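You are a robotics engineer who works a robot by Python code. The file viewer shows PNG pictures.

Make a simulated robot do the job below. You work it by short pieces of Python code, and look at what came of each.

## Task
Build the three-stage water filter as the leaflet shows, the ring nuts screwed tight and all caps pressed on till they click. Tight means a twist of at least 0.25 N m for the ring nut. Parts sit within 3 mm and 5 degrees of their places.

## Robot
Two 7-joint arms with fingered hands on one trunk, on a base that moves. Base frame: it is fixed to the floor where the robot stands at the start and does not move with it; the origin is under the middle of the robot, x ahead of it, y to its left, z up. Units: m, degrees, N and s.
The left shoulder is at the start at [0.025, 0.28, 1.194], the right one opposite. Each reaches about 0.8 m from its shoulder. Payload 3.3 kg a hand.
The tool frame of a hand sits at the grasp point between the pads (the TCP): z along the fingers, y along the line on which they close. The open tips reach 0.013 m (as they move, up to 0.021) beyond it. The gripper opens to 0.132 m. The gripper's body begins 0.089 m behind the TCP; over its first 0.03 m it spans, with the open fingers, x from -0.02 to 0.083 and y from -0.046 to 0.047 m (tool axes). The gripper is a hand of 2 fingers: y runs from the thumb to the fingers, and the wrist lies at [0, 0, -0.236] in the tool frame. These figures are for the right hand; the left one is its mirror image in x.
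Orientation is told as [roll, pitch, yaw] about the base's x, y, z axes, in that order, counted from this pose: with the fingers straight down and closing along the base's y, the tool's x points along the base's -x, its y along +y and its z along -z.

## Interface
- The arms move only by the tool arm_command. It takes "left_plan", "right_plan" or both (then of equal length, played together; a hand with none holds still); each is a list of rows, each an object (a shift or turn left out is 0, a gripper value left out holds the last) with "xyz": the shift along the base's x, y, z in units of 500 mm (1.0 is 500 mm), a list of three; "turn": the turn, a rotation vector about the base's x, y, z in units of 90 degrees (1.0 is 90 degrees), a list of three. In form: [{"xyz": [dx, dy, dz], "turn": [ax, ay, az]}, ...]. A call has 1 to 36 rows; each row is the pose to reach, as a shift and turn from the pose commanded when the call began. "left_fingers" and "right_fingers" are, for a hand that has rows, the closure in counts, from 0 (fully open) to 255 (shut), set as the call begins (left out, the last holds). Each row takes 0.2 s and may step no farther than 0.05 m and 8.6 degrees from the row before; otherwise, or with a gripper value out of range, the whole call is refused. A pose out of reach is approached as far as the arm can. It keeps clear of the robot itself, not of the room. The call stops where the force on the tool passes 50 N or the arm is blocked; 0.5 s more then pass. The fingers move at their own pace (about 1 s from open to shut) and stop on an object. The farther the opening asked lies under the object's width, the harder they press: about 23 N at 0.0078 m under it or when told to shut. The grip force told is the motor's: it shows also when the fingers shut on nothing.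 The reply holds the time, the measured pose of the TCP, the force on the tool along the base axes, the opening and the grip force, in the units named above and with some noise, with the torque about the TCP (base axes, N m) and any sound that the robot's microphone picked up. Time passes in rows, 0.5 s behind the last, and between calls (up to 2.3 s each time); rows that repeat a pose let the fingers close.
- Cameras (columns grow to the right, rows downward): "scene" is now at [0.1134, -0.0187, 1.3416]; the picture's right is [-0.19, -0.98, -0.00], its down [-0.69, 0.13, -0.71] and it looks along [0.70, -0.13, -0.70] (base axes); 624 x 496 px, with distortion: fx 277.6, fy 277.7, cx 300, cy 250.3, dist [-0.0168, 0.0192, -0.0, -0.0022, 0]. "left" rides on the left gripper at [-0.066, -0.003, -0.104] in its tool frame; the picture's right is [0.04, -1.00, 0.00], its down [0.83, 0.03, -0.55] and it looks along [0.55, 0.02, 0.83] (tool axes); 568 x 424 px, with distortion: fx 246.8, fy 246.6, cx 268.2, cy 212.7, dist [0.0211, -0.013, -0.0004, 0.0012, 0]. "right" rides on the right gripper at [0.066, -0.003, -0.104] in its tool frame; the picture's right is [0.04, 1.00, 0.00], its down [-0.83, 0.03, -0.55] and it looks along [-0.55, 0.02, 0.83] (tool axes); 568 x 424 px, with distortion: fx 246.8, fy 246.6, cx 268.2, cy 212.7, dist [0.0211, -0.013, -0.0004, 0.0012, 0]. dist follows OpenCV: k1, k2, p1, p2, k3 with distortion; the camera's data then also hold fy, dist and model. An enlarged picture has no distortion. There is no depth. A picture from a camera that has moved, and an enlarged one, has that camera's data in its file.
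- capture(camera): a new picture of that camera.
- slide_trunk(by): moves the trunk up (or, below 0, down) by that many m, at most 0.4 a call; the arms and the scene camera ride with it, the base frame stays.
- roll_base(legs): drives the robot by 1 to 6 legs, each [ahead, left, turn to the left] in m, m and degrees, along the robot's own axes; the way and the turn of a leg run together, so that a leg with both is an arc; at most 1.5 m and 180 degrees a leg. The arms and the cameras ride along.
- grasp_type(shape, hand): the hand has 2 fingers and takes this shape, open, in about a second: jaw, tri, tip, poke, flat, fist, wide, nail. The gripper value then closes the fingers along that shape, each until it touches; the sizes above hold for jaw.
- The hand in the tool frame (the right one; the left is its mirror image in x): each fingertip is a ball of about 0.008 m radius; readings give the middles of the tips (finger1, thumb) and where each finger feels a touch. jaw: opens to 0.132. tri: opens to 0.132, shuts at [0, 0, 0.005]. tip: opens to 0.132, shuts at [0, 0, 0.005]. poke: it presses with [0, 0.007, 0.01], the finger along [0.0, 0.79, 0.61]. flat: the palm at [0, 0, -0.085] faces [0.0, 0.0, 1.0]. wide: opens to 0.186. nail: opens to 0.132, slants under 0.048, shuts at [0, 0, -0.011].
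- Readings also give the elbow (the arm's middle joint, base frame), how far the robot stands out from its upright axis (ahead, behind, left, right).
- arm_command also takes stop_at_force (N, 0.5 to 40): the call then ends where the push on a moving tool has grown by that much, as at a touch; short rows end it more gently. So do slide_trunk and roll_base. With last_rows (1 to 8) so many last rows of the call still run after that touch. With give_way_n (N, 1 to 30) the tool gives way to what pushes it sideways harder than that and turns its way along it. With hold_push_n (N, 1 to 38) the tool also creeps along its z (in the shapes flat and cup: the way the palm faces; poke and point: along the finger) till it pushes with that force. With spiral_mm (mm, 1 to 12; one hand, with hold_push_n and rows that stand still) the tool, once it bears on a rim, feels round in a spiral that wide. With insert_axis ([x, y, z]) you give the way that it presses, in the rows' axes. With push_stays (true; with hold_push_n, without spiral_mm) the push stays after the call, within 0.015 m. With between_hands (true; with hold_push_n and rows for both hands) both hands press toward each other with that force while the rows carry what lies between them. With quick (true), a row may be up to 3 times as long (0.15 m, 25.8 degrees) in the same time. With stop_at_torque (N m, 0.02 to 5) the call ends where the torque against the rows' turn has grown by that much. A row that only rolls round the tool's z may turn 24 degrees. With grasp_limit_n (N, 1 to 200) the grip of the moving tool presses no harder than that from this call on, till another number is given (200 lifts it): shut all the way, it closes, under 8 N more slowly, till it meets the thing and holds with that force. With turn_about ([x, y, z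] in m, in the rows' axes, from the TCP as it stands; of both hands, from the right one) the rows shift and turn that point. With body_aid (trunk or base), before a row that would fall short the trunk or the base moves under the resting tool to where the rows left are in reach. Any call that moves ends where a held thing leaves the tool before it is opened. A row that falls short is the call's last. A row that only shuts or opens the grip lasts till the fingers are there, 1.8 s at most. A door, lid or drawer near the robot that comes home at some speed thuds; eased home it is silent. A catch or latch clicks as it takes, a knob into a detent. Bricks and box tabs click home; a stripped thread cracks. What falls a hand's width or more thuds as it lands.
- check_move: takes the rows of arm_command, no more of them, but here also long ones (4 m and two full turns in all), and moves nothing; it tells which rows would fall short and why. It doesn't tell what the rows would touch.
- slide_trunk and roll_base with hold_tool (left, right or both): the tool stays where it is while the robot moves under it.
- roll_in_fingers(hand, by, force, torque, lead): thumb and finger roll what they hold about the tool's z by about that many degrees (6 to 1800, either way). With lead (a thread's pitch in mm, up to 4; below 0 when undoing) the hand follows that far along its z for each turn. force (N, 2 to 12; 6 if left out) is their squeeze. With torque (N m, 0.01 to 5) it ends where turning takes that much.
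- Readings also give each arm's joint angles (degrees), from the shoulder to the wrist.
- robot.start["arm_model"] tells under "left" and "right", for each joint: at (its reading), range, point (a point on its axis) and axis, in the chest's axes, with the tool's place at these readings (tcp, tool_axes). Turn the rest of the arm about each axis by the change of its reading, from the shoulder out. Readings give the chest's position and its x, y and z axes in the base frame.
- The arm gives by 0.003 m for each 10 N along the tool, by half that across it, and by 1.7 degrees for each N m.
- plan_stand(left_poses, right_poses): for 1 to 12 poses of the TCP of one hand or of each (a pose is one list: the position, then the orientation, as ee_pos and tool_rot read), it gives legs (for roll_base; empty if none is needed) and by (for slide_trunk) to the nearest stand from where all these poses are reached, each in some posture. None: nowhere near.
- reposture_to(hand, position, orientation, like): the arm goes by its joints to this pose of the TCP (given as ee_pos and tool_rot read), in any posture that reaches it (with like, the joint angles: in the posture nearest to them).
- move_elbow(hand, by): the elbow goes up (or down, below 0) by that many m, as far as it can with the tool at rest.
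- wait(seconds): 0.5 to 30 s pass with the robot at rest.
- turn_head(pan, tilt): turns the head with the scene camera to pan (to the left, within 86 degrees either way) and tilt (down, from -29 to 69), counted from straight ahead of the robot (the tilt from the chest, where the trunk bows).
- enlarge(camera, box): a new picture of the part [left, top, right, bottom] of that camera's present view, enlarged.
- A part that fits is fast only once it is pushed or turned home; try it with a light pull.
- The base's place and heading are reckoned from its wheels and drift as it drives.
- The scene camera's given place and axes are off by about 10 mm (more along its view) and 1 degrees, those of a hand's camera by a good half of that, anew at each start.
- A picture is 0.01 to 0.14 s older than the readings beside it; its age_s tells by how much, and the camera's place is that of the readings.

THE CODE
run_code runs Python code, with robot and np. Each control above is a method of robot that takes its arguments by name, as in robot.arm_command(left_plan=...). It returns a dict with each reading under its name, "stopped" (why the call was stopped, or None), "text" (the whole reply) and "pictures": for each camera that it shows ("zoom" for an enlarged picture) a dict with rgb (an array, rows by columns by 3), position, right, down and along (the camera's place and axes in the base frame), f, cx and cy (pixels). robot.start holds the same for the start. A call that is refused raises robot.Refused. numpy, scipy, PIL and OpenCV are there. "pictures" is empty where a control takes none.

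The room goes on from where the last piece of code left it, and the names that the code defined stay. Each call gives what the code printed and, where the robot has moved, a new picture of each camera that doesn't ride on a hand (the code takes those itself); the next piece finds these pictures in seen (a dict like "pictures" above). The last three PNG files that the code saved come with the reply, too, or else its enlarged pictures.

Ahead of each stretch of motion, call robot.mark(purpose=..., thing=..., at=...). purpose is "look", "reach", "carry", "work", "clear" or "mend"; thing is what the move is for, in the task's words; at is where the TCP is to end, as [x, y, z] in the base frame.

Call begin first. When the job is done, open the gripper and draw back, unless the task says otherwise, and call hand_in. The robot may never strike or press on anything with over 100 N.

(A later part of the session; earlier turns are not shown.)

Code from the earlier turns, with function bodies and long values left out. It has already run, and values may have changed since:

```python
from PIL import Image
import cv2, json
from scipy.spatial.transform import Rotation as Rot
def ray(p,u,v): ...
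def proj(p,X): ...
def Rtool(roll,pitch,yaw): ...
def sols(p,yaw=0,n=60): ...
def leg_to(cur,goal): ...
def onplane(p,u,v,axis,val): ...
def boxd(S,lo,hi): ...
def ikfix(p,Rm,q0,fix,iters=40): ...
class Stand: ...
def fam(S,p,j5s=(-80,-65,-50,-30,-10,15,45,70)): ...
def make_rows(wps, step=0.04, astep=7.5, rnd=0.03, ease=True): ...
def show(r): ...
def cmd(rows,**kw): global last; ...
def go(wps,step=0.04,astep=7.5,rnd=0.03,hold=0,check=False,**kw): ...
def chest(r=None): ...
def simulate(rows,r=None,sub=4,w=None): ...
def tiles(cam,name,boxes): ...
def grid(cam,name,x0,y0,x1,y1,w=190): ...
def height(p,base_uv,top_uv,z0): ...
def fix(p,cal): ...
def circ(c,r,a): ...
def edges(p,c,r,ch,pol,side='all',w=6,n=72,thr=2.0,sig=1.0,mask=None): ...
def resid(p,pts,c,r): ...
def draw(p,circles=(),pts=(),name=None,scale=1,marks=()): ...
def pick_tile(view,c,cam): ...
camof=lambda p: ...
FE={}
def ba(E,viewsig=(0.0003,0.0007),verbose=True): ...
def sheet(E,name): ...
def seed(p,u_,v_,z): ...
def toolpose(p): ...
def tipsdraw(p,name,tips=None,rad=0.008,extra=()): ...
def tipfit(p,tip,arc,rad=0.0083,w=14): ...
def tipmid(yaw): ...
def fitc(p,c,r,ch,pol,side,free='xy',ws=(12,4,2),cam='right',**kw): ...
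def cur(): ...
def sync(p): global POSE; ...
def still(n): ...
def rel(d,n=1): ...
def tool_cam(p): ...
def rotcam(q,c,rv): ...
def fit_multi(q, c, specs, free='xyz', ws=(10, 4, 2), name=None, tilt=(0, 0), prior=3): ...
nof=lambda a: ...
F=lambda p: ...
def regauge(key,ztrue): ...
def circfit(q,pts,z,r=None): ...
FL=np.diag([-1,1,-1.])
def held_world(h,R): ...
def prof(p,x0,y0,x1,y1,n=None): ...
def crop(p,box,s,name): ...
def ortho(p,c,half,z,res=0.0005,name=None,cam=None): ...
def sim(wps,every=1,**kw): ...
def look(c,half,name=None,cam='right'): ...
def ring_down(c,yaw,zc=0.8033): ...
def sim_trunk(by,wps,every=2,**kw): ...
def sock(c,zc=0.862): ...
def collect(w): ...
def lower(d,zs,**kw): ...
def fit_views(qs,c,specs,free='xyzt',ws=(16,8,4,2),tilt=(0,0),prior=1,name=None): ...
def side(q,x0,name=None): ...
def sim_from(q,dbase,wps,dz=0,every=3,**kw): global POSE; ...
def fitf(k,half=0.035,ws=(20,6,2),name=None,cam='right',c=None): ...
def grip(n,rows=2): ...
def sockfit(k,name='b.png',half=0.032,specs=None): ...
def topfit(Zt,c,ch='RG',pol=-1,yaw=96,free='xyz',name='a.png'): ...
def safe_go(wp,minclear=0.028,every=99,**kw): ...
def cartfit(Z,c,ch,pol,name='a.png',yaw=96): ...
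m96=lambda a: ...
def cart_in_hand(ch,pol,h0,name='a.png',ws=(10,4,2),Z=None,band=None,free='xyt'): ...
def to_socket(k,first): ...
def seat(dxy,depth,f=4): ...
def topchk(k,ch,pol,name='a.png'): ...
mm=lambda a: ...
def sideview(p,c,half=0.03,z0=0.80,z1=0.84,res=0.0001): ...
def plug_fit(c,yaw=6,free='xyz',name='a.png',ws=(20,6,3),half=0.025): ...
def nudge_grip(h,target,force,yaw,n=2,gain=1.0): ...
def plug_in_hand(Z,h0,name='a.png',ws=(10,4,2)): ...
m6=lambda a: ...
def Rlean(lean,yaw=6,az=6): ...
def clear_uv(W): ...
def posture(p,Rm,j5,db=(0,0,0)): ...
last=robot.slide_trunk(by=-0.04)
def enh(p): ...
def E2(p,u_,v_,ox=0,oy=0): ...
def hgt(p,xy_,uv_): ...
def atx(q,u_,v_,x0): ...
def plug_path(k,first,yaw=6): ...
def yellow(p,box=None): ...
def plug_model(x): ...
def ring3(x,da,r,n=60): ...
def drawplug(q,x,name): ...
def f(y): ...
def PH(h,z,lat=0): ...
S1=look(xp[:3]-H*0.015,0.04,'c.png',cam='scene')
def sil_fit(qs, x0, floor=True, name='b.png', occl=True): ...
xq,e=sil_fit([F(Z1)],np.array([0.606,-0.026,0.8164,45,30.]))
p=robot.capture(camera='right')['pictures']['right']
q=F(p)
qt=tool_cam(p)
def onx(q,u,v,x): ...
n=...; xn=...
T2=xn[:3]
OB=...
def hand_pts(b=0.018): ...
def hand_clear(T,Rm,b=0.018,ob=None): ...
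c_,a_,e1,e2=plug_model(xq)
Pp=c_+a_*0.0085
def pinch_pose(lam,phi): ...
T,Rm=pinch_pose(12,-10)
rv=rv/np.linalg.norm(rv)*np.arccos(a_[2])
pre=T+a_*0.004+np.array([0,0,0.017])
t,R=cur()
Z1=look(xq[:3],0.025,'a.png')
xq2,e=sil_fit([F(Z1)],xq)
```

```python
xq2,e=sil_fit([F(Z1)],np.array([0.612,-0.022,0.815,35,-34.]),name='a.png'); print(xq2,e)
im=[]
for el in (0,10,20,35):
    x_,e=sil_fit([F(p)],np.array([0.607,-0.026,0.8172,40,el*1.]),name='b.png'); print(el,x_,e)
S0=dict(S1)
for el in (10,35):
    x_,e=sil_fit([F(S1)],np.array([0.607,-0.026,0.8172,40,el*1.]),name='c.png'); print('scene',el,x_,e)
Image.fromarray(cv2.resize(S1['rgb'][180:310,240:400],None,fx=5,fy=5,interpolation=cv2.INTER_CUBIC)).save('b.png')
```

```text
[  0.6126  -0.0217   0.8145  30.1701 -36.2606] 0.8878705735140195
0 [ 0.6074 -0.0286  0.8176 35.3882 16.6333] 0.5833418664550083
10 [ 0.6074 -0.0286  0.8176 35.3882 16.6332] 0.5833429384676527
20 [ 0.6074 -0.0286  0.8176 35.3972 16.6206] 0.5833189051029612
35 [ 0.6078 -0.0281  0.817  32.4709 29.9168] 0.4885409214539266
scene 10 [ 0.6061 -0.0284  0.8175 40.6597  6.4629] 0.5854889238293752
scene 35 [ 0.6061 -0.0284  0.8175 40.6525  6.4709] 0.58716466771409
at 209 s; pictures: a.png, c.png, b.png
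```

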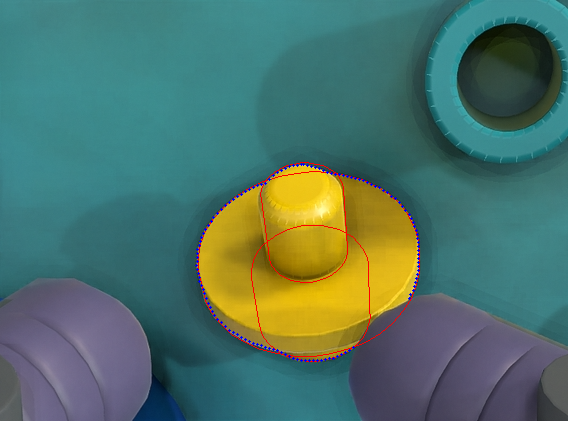

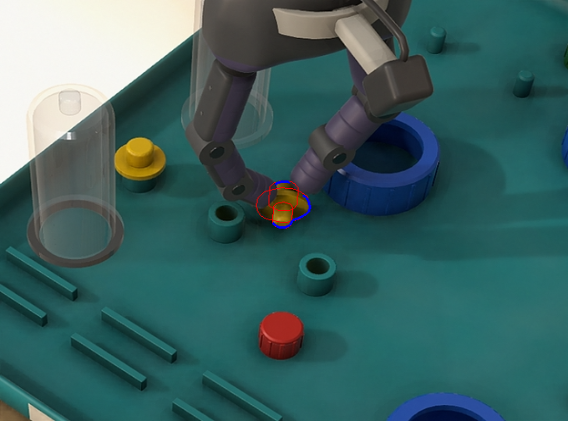

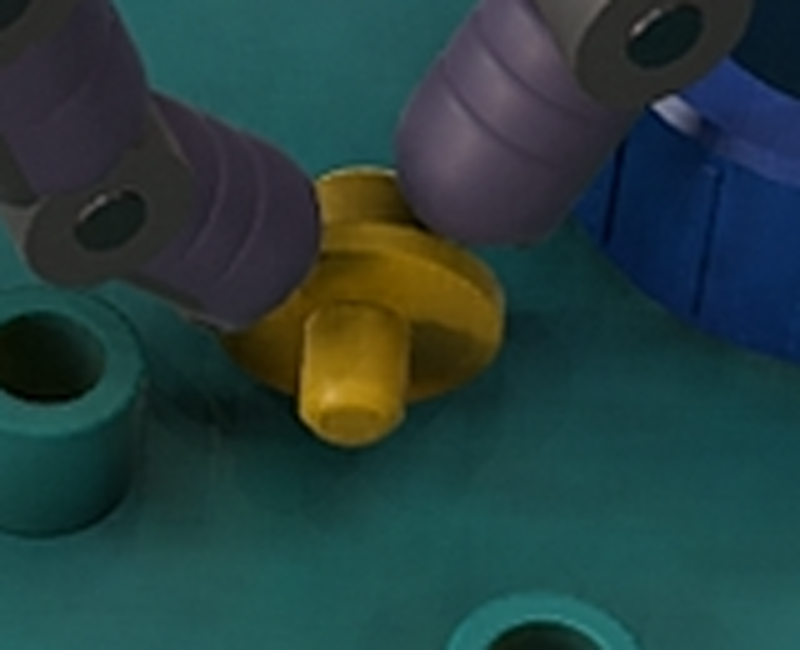

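```python
xp=xq2.copy(); az=xp[3]; H=np.array([np.cos(np.radians(az)),np.sin(np.radians(az)),0]); Lt=np.array([-H[1],H[0],0]); c0=np.array([xp[0],xp[1],0.8043])
arc=[(0.016,0.030),(0.0150,0.0245),(0.012,0.0245),(0.009,0.026),(0.006,0.0272),(0.0025,0.028),(-0.001,0.0283),(-0.0045,0.0283),(-0.008,0.028),(-0.0115,0.0275),(-0.0145,0.027),(-0.0165,0.0268)]
for lam,rho in [(12,0),(8,0),(8,-4),(5,-4),(5,-8),(0,-4)]:
    Rp=Rot.from_rotvec(H*np.radians(rho)).as_matrix()@Rot.from_rotvec(Lt*np.radians(lam)).as_matrix()@Rtool(0,0,az)
    PB=lambda h_,z_,lat=0:c0+H*h_+Lt*lat+[0,0,z_]-Rp@FL@np.array([0.0005,0.0003,-0.005])
    print(lam,rho,(-Rp[:,2]).round(2),[hand_clear(PB(*arc[i]),Rp,0.0082) for i in (0,1,2,-1)])
```

```text
12 0 [0.18 0.1  0.98] [{'nutB': 0.0016, 'b2': -0.0027, 'b2n': 0.0101}, {'floor': 0.0128, 'nutB': -0.001, 'b2': -0.0029, 'b2n': 0.01}, {'floor': 0.0128, 'nutB': 0.0003, 'b2': -0.0001, 'b2n': 0.0128}, {'T1': 0.0079}]
8 0 [0.12 0.07 0.99] [{'nutB': 0.0015, 'b2': 0.0016}, {'floor': 0.0127, 'nutB': -0.0009, 'b2': 0.0018}, {'floor': 0.0127, 'nutB': 0.0005, 'b2': 0.0047}, {'floor': 0.015, 'T1': 0.0078}]
8 -4 [0.09 0.13 0.99] [{'nutB': 0.002, 'b2': 0.0012, 'b2n': 0.0144}, {'floor': 0.0132, 'nutB': -0.0003, 'b2': 0.0012, 'b2n': 0.0145}, {'floor': 0.0132, 'nutB': 0.001, 'b2': 0.0042}, {'T1': 0.0073}]
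5 -4 [0.04 0.1  0.99] [{'nutB': 0.0019, 'b2': 0.0044}, {'floor': 0.0131, 'nutB': -0.0003, 'b2': 0.0047}, {'floor': 0.0131, 'nutB': 0.0011, 'b2': 0.0077}, {'T1': 0.0073}]
5 -8 [0.01 0.16 0.99] [{'nutB': 0.0024, 'b2': 0.0045}, {'floor': 0.0137, 'nutB': -0.0001, 'b2': 0.005}, {'floor': 0.0137, 'nutB': 0.0014, 'b2': 0.0079}, {'T1': 0.0069}]
0 -4 [-0.04  0.06  1.  ] [{'nutB': 0.0019, 'b2': 0.0098}, {'floor': 0.013, 'nutB': -0.0003, 'b2': 0.0107}, {'floor': 0.013, 'nutB': 0.0012, 'b2': 0.0137}, {'T1': 0.0073}]
at 209 s; pictures: none, as the robot has not moved
```

```python
Rp=Rot.from_rotvec(H*np.radians(-5)).as_matrix()@Rot.from_rotvec(Lt*np.radians(2)).as_matrix()@Rtool(0,0,az)
PB=lambda h_,z_,lat=0:c0+H*h_+Lt*lat+[0,0,z_]-Rp@FL@np.array([0.0005,0.0003,-0.005])
t,R=cur(); rvv=Rot.from_matrix(Rp@R.T).as_rotvec()/(np.pi/2)
arc=[(0.009,0.036,0.001,0.4),(0.013,0.035,0.001,0.8),(0.015,0.031,0.001,1),(0.0148,0.026,0.001,1),(0.012,0.0248,0.0005,1),(0.009,0.026,0,1),(0.006,0.0272,0,1),(0.0025,0.028,0,1),(-0.001,0.0282,0,1),(-0.0045,0.028,-0.0003,1),(-0.008,0.0277,-0.0006,1),(-0.0115,0.0272,-0.001,1),(-0.0145,0.0268,-0.001,1),(-0.0165,0.0266,-0.001,1)]
robot.mark(purpose="mend",thing="fallen yellow plug: tip it over, knob up",at=PB(*arc[-1][:3]).tolist())
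cmd([{'xyz':((PB(h_,z_,l_)-t)/0.5).tolist(),'turn':(rvv*k_).tolist()} for h_,z_,l_,k_ in arc],right_fingers=252,grasp_limit_n=20)
print(last['right_fingertips'])
Z1=look(xp[:3]-H*0.015,0.03,'a.png'); print(cur()[0]-PB(*arc[-1][:3]))
S1=look(xp[:3]-H*0.015,0.04,'c.png',cam='scene')
```

```text
t 211.5 pos [ 0.5969 -0.0325  0.8378] rot [-5.0, 2.1, 29.8] F [-1.1, 0.2, 2.5] T [0.01, -0.01, 0.0] gap 0.0001 gf 5.3
   q [88.9, 53.0, -112.9, 74.8, -71.1, 6.4, 83.2] elbow uv [ 0.205 -0.294  1.227] stopped None
   > right joints allow a turn about the tool's z of: [90.0, -260.0]
[[0.0, 0.0058, 0.0047], [-0.0005, -0.0054, 0.0043]]
[-0.0005 -0.0007  0.0018]
at 212 s; pictures: scene, a.png, c.png
```

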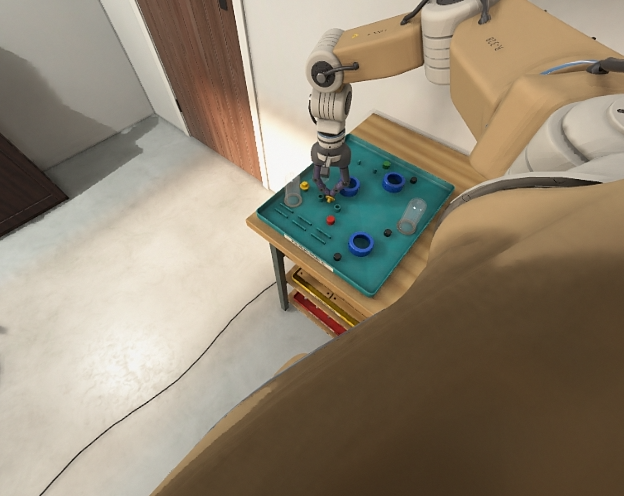

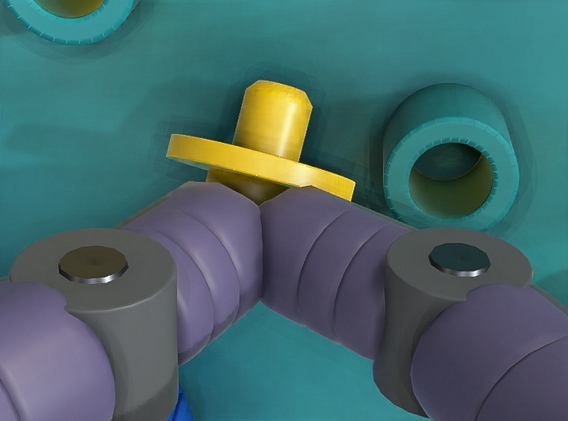

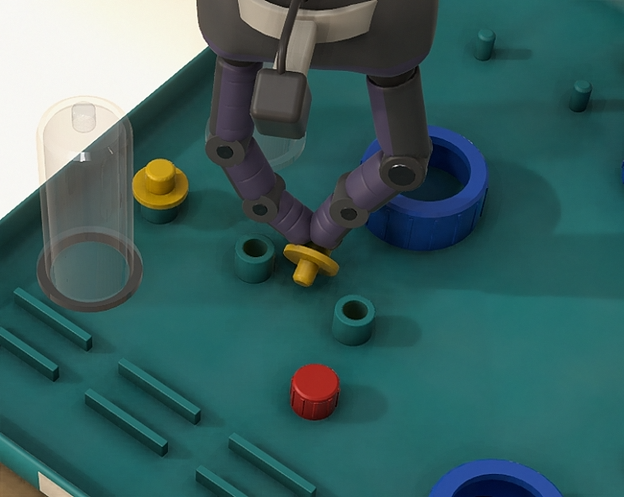

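```python
for el in (5,20,35):
    x_,e=sil_fit([F(Z1)],np.array([0.595,-0.032,0.8172,20,el*1.]),name='a.png'); print(el,x_,e)
xs,e=sil_fit([F(S1)],np.array([0.595,-0.032,0.8172,20,20.]),name='c.png'); print('scene',xs,e)
Image.fromarray(cv2.resize(S1['rgb'][190:320,230:390],None,fx=5,fy=5,interpolation=cv2.INTER_CUBIC)).save('b.png')
print(cur()[0]); print(last.get('right_touch'))
```

```text
5 [ 0.5976 -0.0347  0.8147 18.4449 18.2746] 1.0642867098840307
20 [ 0.5973 -0.0347  0.8153 18.5012 18.3535] 0.9168955007414576
35 [ 0.5977 -0.0346  0.8162 18.571  30.2916] 1.2549551569046908
scene [ 0.5961 -0.0344  0.8171 18.3189 28.8796] 0.5700561232383161
[ 0.598  -0.0316  0.8377]
None
at 212 s; pictures: a.png, c.png, b.png
```

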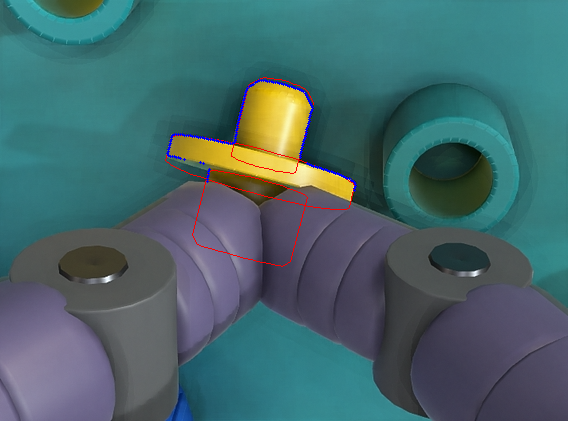

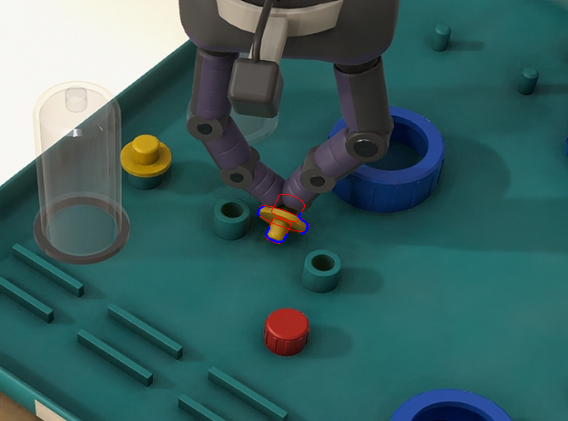

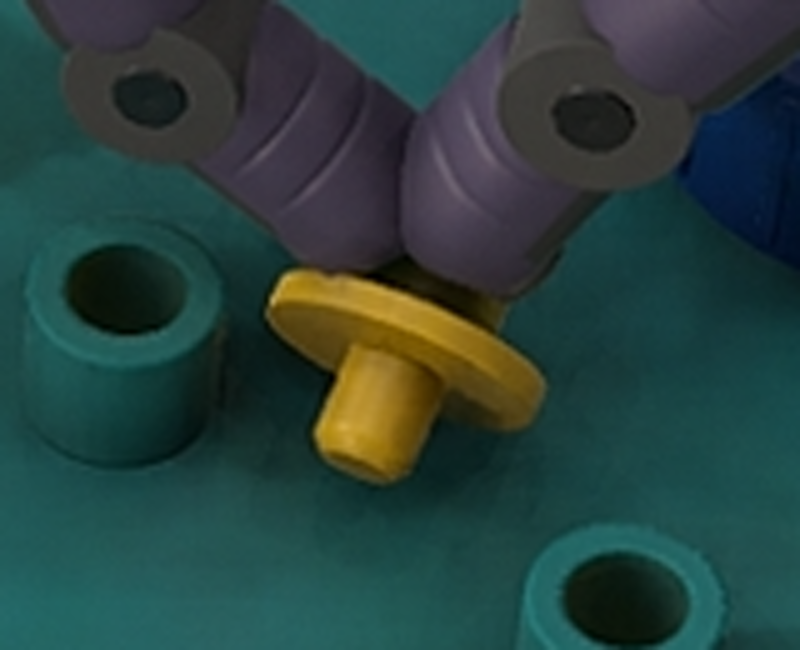

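```python
H2=np.array([np.cos(np.radians(19)),np.sin(np.radians(19)),0])
cmd([{'xyz':((-H2*a+[0,0,b])/0.5).tolist()} for a,b in [(0.002,0.002),(0.004,0.005),(0.005,0.010),(0.002,0.015),(-0.004,0.016)]])
Z1=look(np.array([0.595,-0.035,0.815]),0.025,'a.png')
S1=look(np.array([0.595,-0.035,0.815]),0.04,cam='scene')
Image.fromarray(cv2.resize(S1['rgb'][170:320,220:400],None,fx=4,fy=4,interpolation=cv2.INTER_CUBIC)).save('c.png')
for el in (20,40):
    xq,e=sil_fit([F(Z1)],np.array([0.595,-0.035,0.8162,18,el*1.]),name='b.png'); print(el,xq,e)
```

```text
t 213.1 pos [ 0.6005 -0.0311  0.8517] rot [-5.1, 2.0, 29.8] F [0.2, 0.1, -0.2] T [-0.03, 0.01, -0.05] gap 0.0001 gf 15.3
   q [90.8, 53.8, -112.3, 75.5, -73.4, 6.7, 82.7] elbow uv [ 0.209 -0.292  1.231] stopped None
   > right joints allow a turn about the tool's z of: [90.0, -260.0]
20 [ 0.5918 -0.0364  0.817  15.7649 -3.6679] 2.435393131727485
40 [ 0.5938 -0.0358  0.8132 15.3581 44.4368] 0.6625634868896388
at 213 s; pictures: scene, a.png, c.png, b.png
```

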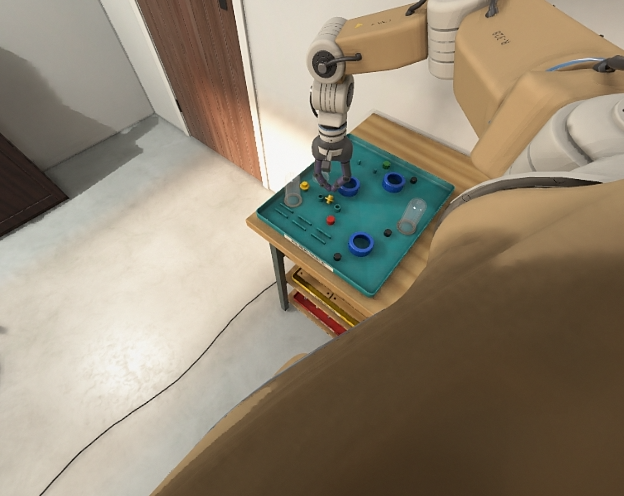

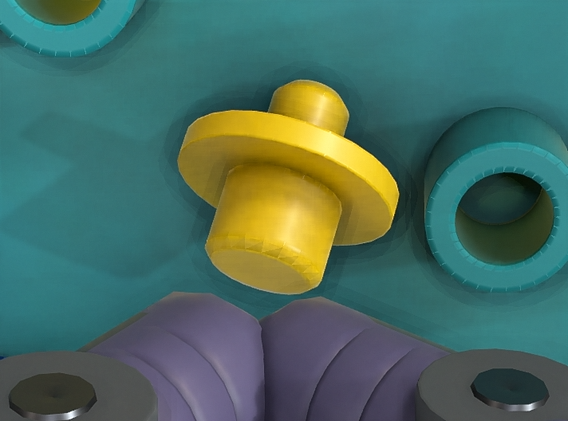

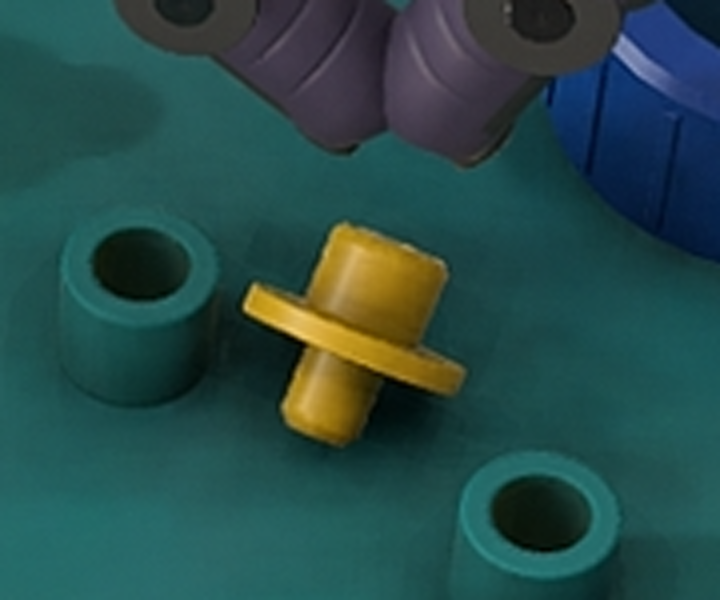

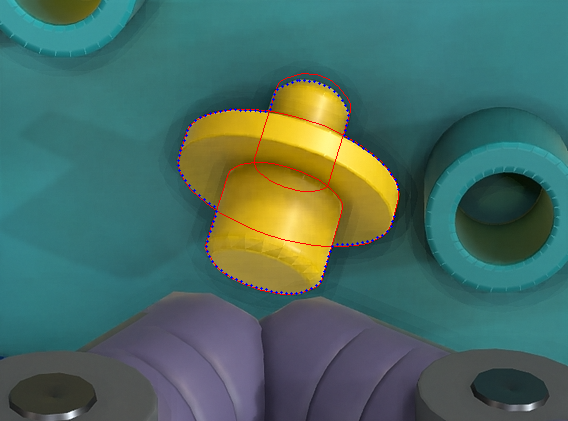

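```python
q=F(Z1); d_=xq[:3]-q['position']; zc=0.8043+0.003*np.sin(np.radians(xq[4]))+0.013*np.cos(np.radians(xq[4]))
xq[:3]=q['position']+d_*(zc-q['position'][2])/d_[2]; print(xq)
xn,e,n=fit_multi(q,np.array([0.5827,-0.0131,0.8165]),[(0,0.0087,'L',-1,'all'),(0,0.0056,'L',1,'all')],'xyz',ws=(14,6,3),name='c.png'); print('T1',xn,e,n)
c_,a_,e1,e2=plug_model(xq); Pp=c_+a_*0.0075; print(Pp)
for lam in (15,20,25,30):
  for phi in (0,8):
    T,Rm=pinch_pose(lam,phi); rv=np.cross(a_,[0,0,1]); rv=rv/np.linalg.norm(rv)*np.arccos(a_[2])
    Ru=Rot.from_euler('z',10,degrees=True).as_matrix()@Rot.from_rotvec(rv).as_matrix()@Rm
    Tu=T2+[0,0,0.003+0.0085]-Ru@FL@np.array([0.0005,0.0003,-0.005])
    rows=make_rows([(T,Rm),(T+[0,0,0.025],Rm),(Tu+[0,0,0.02],Ru),(Tu,Ru)]); o=simulate(rows); o1=simulate(make_rows([(T,Rm)]))
    print(lam,phi,hand_clear(T,Rm,0.018),o1[-1][0].round(0),o[-1][0].round(0),round(max(a[1] for a in o),4),robot.check_move(right_plan=rows)['text'].split('\n')[0][:60])
```

```text
[ 0.5929 -0.0361  0.8157 15.3581 44.4368]
T1 [ 0.5806 -0.0142  0.8181  0.      0.    ] 0.847835684790574 115
[ 0.5981 -0.0347  0.8209]
15 0 {'floor': 0.0051, 'T1': -0.003, 'T2': 0.0076} [  83.   57. -109.   63.  -67.   22.   83.] [  92.   44. -132.  114.  -75.  -37.  140.] 0.0 every row is in reach
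15 8 {'floor': 0.0034, 'nutB': 0.015, 'T1': -0.0017, 'T2': 0.0088} [  83.   62. -109.   69.  -62.   21.   79.] [  90.   50. -128.  117.  -74.  -43.  129.] 0.0 every row is in reach
20 0 {'floor': 0.0054, 'T1': -0.003, 'T2': 0.0076, 'b2': 0.0119} [  82.   53. -112.   52.  -68.   32.   76.] [  90.   52. -123.  113.  -75.  -34.  129.] 0.0 every row is in reach
20 8 {'floor': 0.0037, 'nutB': 0.0133, 'T1': -0.0017, 'T2': 0.0088} [  82.   58. -110.   59.  -63.   30.   73.] [  86.   57. -117.  116.  -74.  -39.  118.] 0.0 every row is in reach
25 0 {'floor': 0.0058, 'T1': -0.0029, 'T2': 0.0076, 'b2': 0.0065, 'b2n': 0.0134} [  81.   46. -120.   37.  -69.   48.   69.] [  86.   58. -114.  111.  -74.  -31.  120.] 0.0 every row is in reach
25 8 {'floor': 0.0041, 'nutB': 0.0115, 'T1': -0.0016, 'T2': 0.0088, 'b2': 0.0123} [  81.   52. -115.   45.  -65.   43.   65.] [  84.   61. -111.  113.  -72.  -33.  109.] 0.0 every row is in reach
30 0 {'floor': 0.0062, 'nutB': 0.0133, 'T1': -0.0029, 'T2': 0.0077, 'b2': 0.0015, 'b2n': 0.0098} [  79.   40. -137.   27.  -59.   69.   73.] [  83.   62. -107.  108.  -74.  -26.  112.] 0.0 every row is in reach
30 8 {'floor': 0.0045, 'nutB': 0.0095, 'T1': -0.0016, 'T2': 0.0088, 'b2': 0.0069, 'b2n': 0.0143} [  79.   43. -131.   31.  -61.   64.   64.] [  83.   64. -107.  110.  -71.  -27.  102.] 0.0 every row is in reach
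at 213 s; pictures: scene, c.png
```

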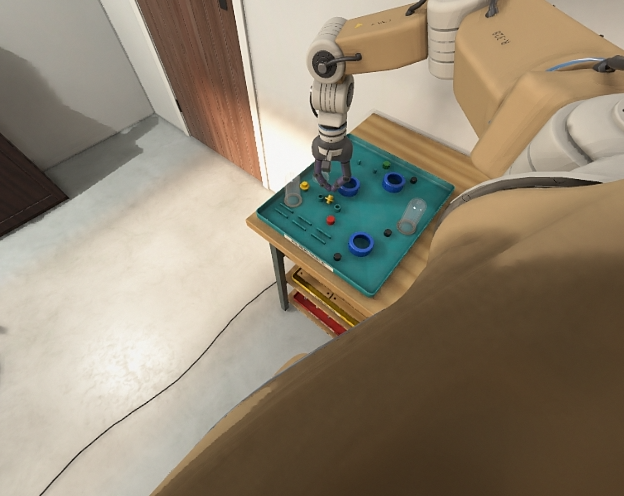

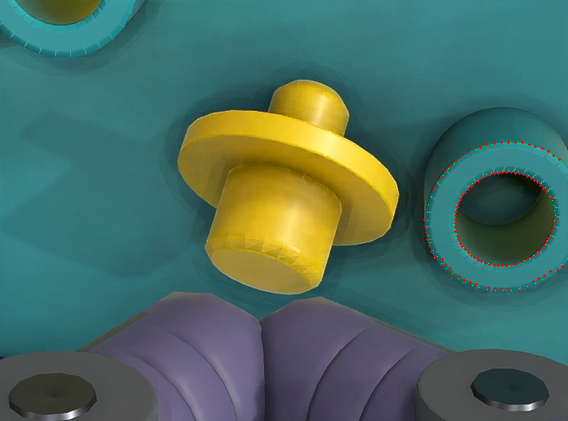

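```python
OB['T1']=(0.5815,-0.0139,0.0088,0.8167)
apex=xq[:3]-a_*0.0165
xg=xq.copy(); xg[3]=2.; a2=plug_model(xg)[1]; xg[:3]=apex+a2*0.0165
xq_old=xq.copy(); xq=xg; c_,a_,e1,e2=plug_model(xq); Pp=c_+a_*0.0085
T,Rm=pinch_pose(22,0); print(Pp,T,hand_clear(T,Rm,0.0183))
w1=T+np.array([0.006,0,0.016])+e1*0.003; w2=T+np.array([0.002,0,0.006])+e1*0.0025
print(hand_clear(w1,Rm,0.0183),hand_clear(w2,Rm,0.0183))
robot.mark(purpose="mend",thing="fallen yellow plug: pinch its knob",at=T.tolist())
t,R=cur(); rows=make_rows([(w1,Rm)],astep=8); tr=rows[-1]['turn']
rows+=[{'xyz':((w-t)/0.5).tolist(),'turn':tr} for w in [(w1+w2)/2,w2,(w2+T)/2,T]]
cmd(rows,right_fingers=215)
print(last['right_fingertips'])
Z1=look(xq[:3],0.022,'a.png'); print(cur()[0]-T)
xm,e=sil_fit([F(Z1)],xq,name='b.png'); print(xm,e)
```

```text
[ 0.5994 -0.0386  0.8216] [ 0.6008 -0.0389  0.8265] {'floor': 0.0062, 'T1': 0.0026, 'T2': 0.0029, 'b2': 0.0129}
{'b2': 0.0078} {'floor': 0.0122, 'T1': 0.007, 'T2': 0.0089, 'b2': 0.0098}
t 216.2 pos [ 0.6032 -0.0378  0.829 ] rot [0.4, 21.9, 2.1] F [1.4, 1.0, -0.9] T [-0.01, 0.02, 0.03] gap 0.0211 gf 0.0
   q [78.3, 60.0, -103.4, 58.6, -65.6, 28.7, 89.2] elbow uv [ 0.219 -0.325  1.198] stopped None
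   > right joints allow a turn about the tool's z of: [90.0, -280.0]
[[0.0007, 0.0176, 0.0053], [0.0004, -0.0182, 0.0035]]
[0.0014 0.0013 0.002 ]
[ 0.5935 -0.0358  0.8139 14.46   46.1349] 0.8226757762934443
at 216 s; pictures: scene, a.png, b.png
```

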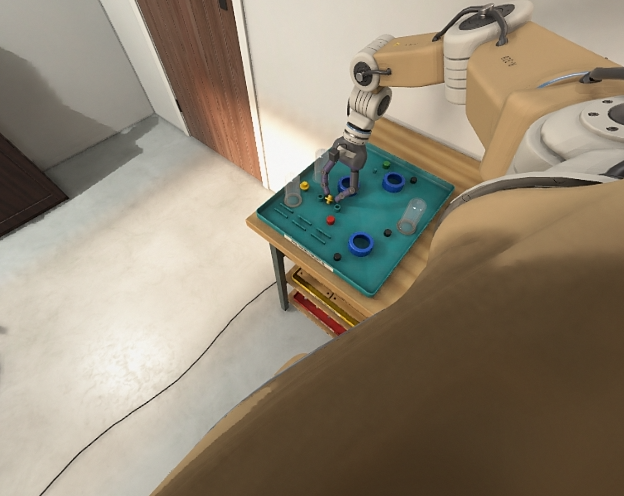

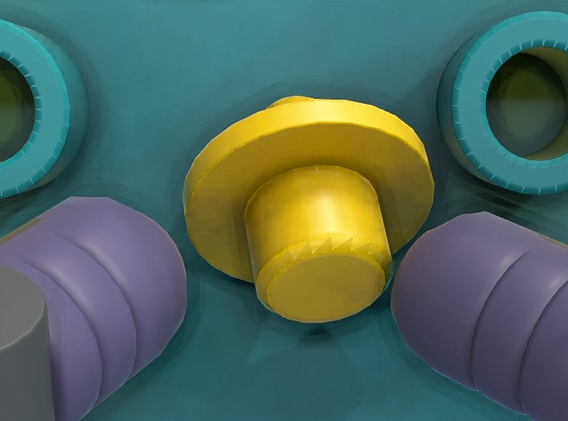

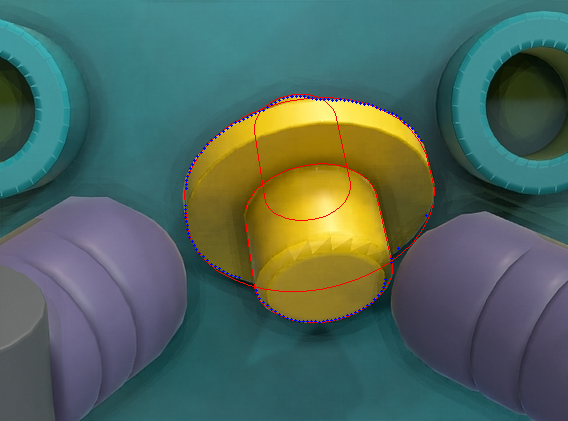

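```python
cmd(rel([-0.0022,-0.0016,-0.003],2))
Z1=look(xq[:3],0.022,'a.png'); t,R=cur(); print(t,t-T,last['right_fingertips'],last.get('right_touch'))
xm,e=sil_fit([F(Z1)],xm,name='b.png'); print(xm,e)
def ontofloor(x,q):
    x=x.copy(); d_=x[:3]-q['position']; zc=0.8043+0.003*np.sin(np.radians(x[4]))+0.013*np.cos(np.radians(x[4])); x[:3]=q['position']+d_*(zc-q['position'][2])/d_[2]; return x
xm=ontofloor(xm,F(Z1)); c_,a_,e1,e2=plug_model(xm)
B=t+R@FL@np.array([0.0005,0.0003,-0.0052]); print('ball mid in plug frame (a,lat,e)',np.array([a_,e1,e2])@(B-c_))
draw(F(Z1),marks=[B,c_+a_*0.0075,B+R[:,1]*0.018,B-R[:,1]*0.018],name='a.png');
```

```text
t 216.9 pos [ 0.6002 -0.0394  0.8273] rot [0.4, 21.9, 2.1] F [-0.5, 0.0, -0.1] T [0.0, 0.0, 0.0] gap 0.0211 gf 0.1
   q [77.6, 60.5, -102.7, 60.0, -65.0, 27.9, 90.1] elbow uv [ 0.226 -0.326  1.197] stopped None
   > right joints allow a turn about the tool's z of: [90.0, -280.0]
[ 0.5992 -0.0386  0.8254] [-0.0016  0.0002 -0.001 ] [[0.0007, 0.0176, 0.0053], [0.0004, -0.0182, 0.0035]] None
[ 0.5939 -0.0364  0.8143  8.0187 46.833 ] 1.1033058241088938
ball mid in plug frame (a,lat,e) [ 0.0062 -0.0025  0.0008]
at 217 s; pictures: scene, b.png, a.png
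```

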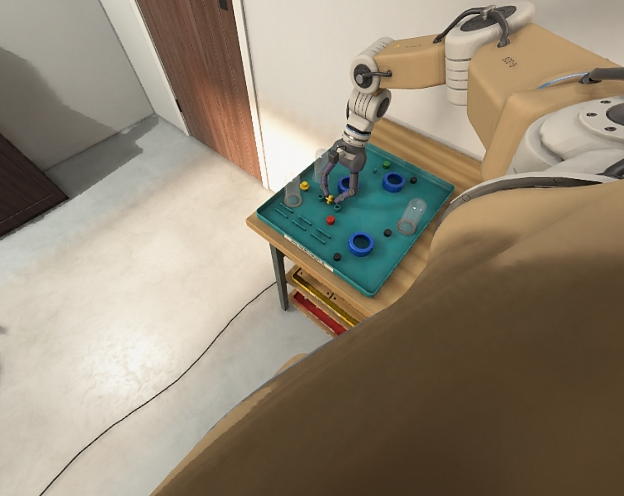

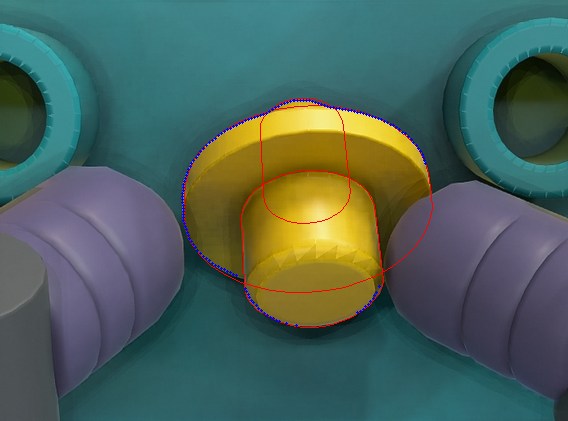

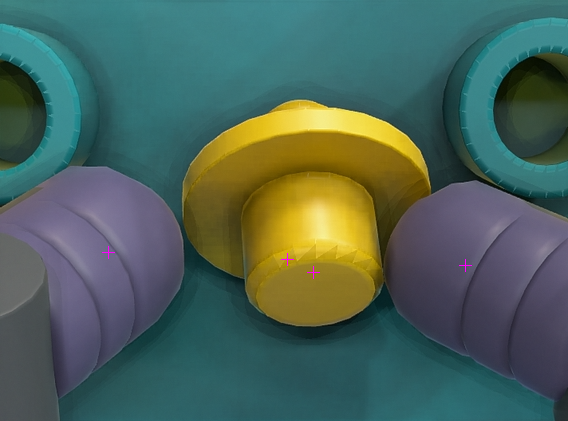

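```python
cmd(rel([0.0016,0,0])*2,right_fingers=255,grasp_limit_n=2)
Z1=look(xq[:3],0.022,'a.png'); t,R=cur(); print(t,last['right_fingertips'],last.get('right_touch'))
xm,e=sil_fit([F(Z1)],xm,name='b.png'); print(xm,e)
xm=ontofloor(xm,F(Z1)); c_,a_,e1,e2=plug_model(xm)
B=t+R@FL@np.array([-0.0002,0.0003,-0.0052]); print('ball mid in plug frame (a,lat,e)',np.array([a_,e1,e2])@(B-c_))
draw(F(Z1),marks=[B,c_+a_*0.0075,B+R[:,1]*0.0145,B-R[:,1]*0.0145],name='a.png');
```

```text
t 217.8 pos [ 0.6    -0.0411  0.8255] rot [0.4, 21.9, 2.1] F [0.3, -0.9, 0.4] T [-0.01, 0.0, -0.01] gap 0.0111 gf 1.9
   q [77.5, 60.3, -102.9, 59.3, -65.0, 28.2, 89.7] elbow uv [ 0.224 -0.325  1.195] stopped None
   > right_touch: [[0.002, 0.0108, 0.0107], [0.0007, -0.0077, 0.0061]]
   > right joints allow a turn about the tool's z of: [100.0, -280.0]
[ 0.6012 -0.0389  0.8258] [[-0.0001, 0.0144, 0.0052], [-0.0003, -0.0137, 0.0058]] [[0.002, 0.0108, 0.0107], [0.0007, -0.0077, 0.0061]]
[ 0.594  -0.0392  0.8158  2.248  46.3488] 0.6332239207361383
ball mid in plug frame (a,lat,e) [0.0076 0.0004 0.0002]
at 218 s; pictures: scene, b.png, a.png
```

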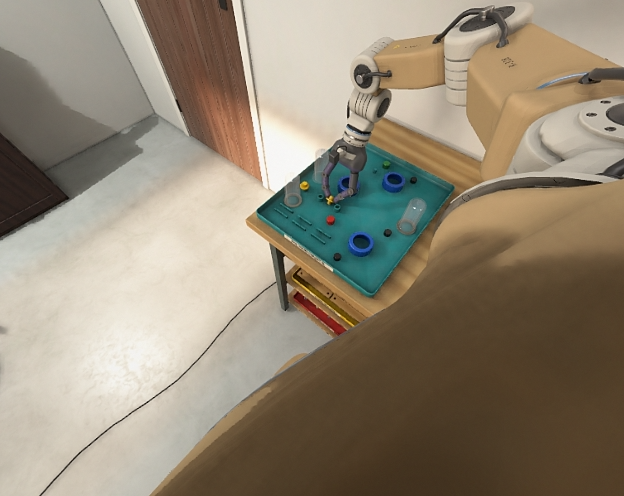

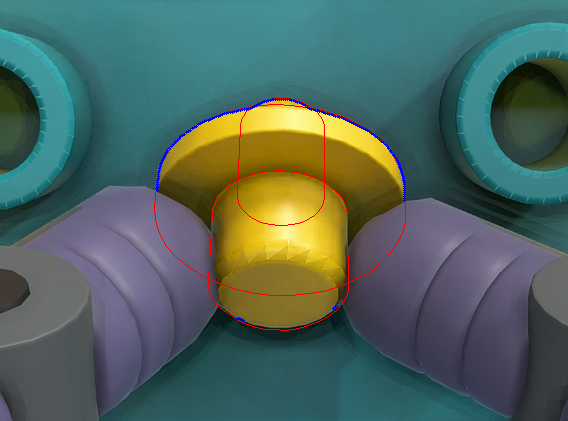

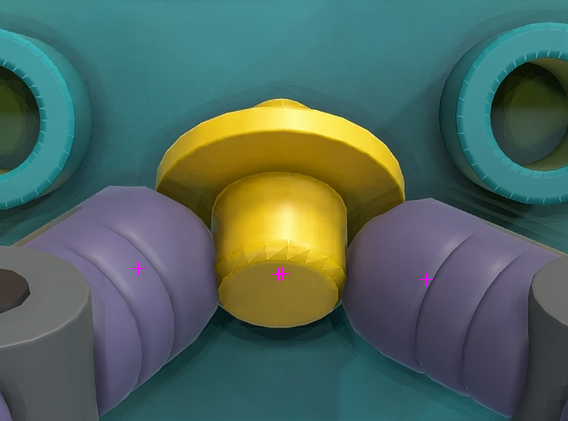

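```python
t,R=cur(); hc=R.T@(c_-t); ha=R.T@a_
rv=np.cross(a_,[0,0,1]); rv=rv/np.linalg.norm(rv)*np.arccos(a_[2])
Ru=Rot.from_euler('z',8,degrees=True).as_matrix()@Rot.from_rotvec(rv).as_matrix()@R
T2=np.array([0.5858,-0.0694,0.8170])
Tu=T2+[0,0,0.014+0.007]-Ru@hc
Rh=Rot.from_rotvec(Rot.from_matrix(Ru@R.T).as_rotvec()*0.35).as_matrix()@R
robot.mark(purpose="mend",thing="yellow plug: stand it upright in its holder",at=(Tu-[0,0,0.018]).tolist())
safe_go([(t+[0.002,0,0.020],Rh),(Tu,Ru)],astep=7,rnd=0.008,hold=1)
t,R=cur(); print(last['right_fingertips'],last.get('right_touch'))
Z1=look(t+R@hc-[0,0,0.008],0.03,'a.png'); t,R=cur()
def pose5(c,a): return np.r_[c,np.degrees(np.arctan2(a[1],a[0])),np.degrees(np.arcsin(a[2]))]
print(t+R@hc,R@ha)
```

```text
rows 8 min clear [0.136 0.339 0.165] err 0.0 end q [  95.   51. -123.  109.  -77.  -22.  140.]
t 219.9 pos [ 0.5849 -0.0692  0.8503] rot [0.5, -22.0, 10.1] F [-0.2, 0.7, -0.1] T [0.02, -0.01, 0.0] gap 0.0115 gf 2.3
   q [90.0, 52.4, -116.2, 108.1, -80.6, -24.2, 138.8] elbow uv [ 0.205 -0.289  1.228] stopped None
   > right_touch: [[-0.0005, 0.0088, 0.0068], [-0.0006, -0.0076, 0.0045]]
   > right joints allow a turn about the tool's z of: [30.0, -310.0]
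[[-0.0007, 0.0135, 0.0054], [-0.0003, -0.0137, 0.0058]] [[-0.0005, 0.0088, 0.0068], [-0.0006, -0.0076, 0.0045]]
[ 0.5866 -0.0695  0.8371] [-0.0023  0.0017  1.    ]
at 220 s; pictures: scene, a.png
```

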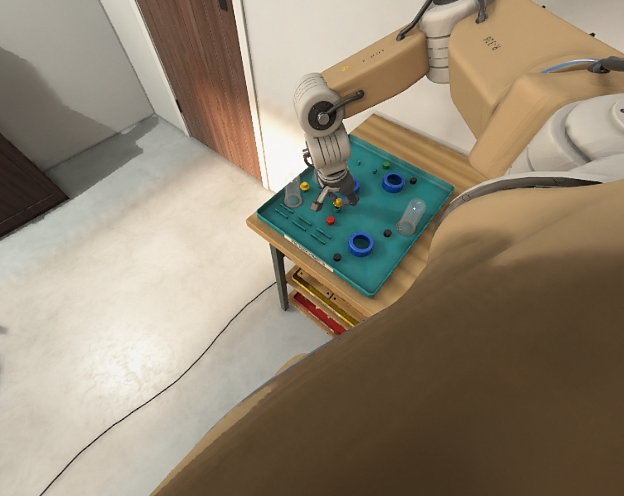

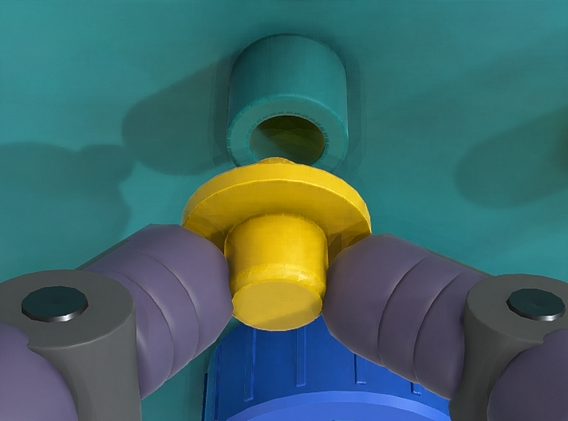

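```python
def plug_hand(Z,hc,ha,name='b.png'):
    # fit in a frame in which the earlier in-hand pose is 'lying'; returns centre and axis in the tool frame
    q=F(Z); t,R=toolpose(Z); Rref=Rtool(0,22,0); M=Rref@R.T
    q=dict(q); q['position']=M@(q['position']-t)
    for k in ('right','down','along'): q[k]=M@q[k]
    x0=pose5(Rref@hc,Rref@ha)
    return q,x0,Rref
q,x0,Rref=plug_hand(Z1,hc,ha)
# edge-based fit: flange top near edge, flange bottom near edge, knob top
Rz=Rot.align_vectors([[0,0,1]],[R@ha])[0].as_matrix()
sp=[(-0.003,0.013,'Y',-1,'near',lambda a:np.abs(np.sin(a-np.radians(10)))<0.93),(0.010,0.0058,'L',0,'far',lambda a:np.abs(np.sin(a-np.radians(10)))<0.6),(0,0.013,'L',0,'near',lambda a:np.abs(np.sin(a-np.radians(10)))<0.8)]
x_,e,n=fit_multi(F(Z1),t+R@hc,sp,'xyt',ws=(6,3,2),name='b.png',prior=2); print(x_[:3]-(t+R@hc),np.degrees(x_[3:]),e,n)
draw(F(Z1),[(t+R@hc,0.013),(t+R@hc-[0,0,0.003],0.013),(t+R@hc+[0,0,0.010],0.006),(T2,0.0087),(T2,0.0056)],name='a.png')
s=FE['s2']['c']
for dy in (-40,-20,0,20,40):
    Rk=Rot.from_euler('z',dy,degrees=True).as_matrix()@R
    off=-Rk@hc
    wp=[(np.array([0.63,-0.085,0.86])+off,R),(np.array([0.73,-0.125,0.865])+off,R),(np.array([0.81,-0.185,0.872])+off,Rk),(np.array([0.902,-0.345,0.895])+off,Rk),(np.array([s[0]+0.045,s[1]+0.035,0.915])+off,Rk),(np.array([s[0]+0.033,s[1]+0.008,0.952])+off,Rk),(np.array([s[0],s[1],0.951])+off,Rk)]
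    rows=make_rows(wp); o=simulate(rows); print(dy,len(rows),o[-1][0].round(0),round(max(a[1] for a in o),4),np.min([a[2] for a in o],0).round(3),robot.check_move(right_plan=rows)['text'].split('\n')[0][:160])
```

```text
[-0.0001 -0.0004  0.    ] [-2.147   2.0181] 0.3052853852783397 59
-40 19 [ 16. 132. -97. 104. -18.   5. 108.] 0.0292 [0.011 0.189 0.119] every row is in reach
-20 17 [ 77. 142. -92. 101. -66. -10.  60.] 0.0029 [0.086 0.163 0.101] every row is in reach
0 17 [ 92. 144. -86.  93. -77. -11.  28.] 0.0077 [0.097 0.209 0.054] every row is in reach
20 17 [ 88. 143. -88.  85. -70.   2.   2.] 0.0124 [0.097 0.196 0.054] every row is in reach
40 19 [ 86. 144. -91.  78. -68.  14. -22.] 0.0042 [0.097 0.189 0.058] every row is in reach
at 220 s; pictures: scene, b.png, a.png
```

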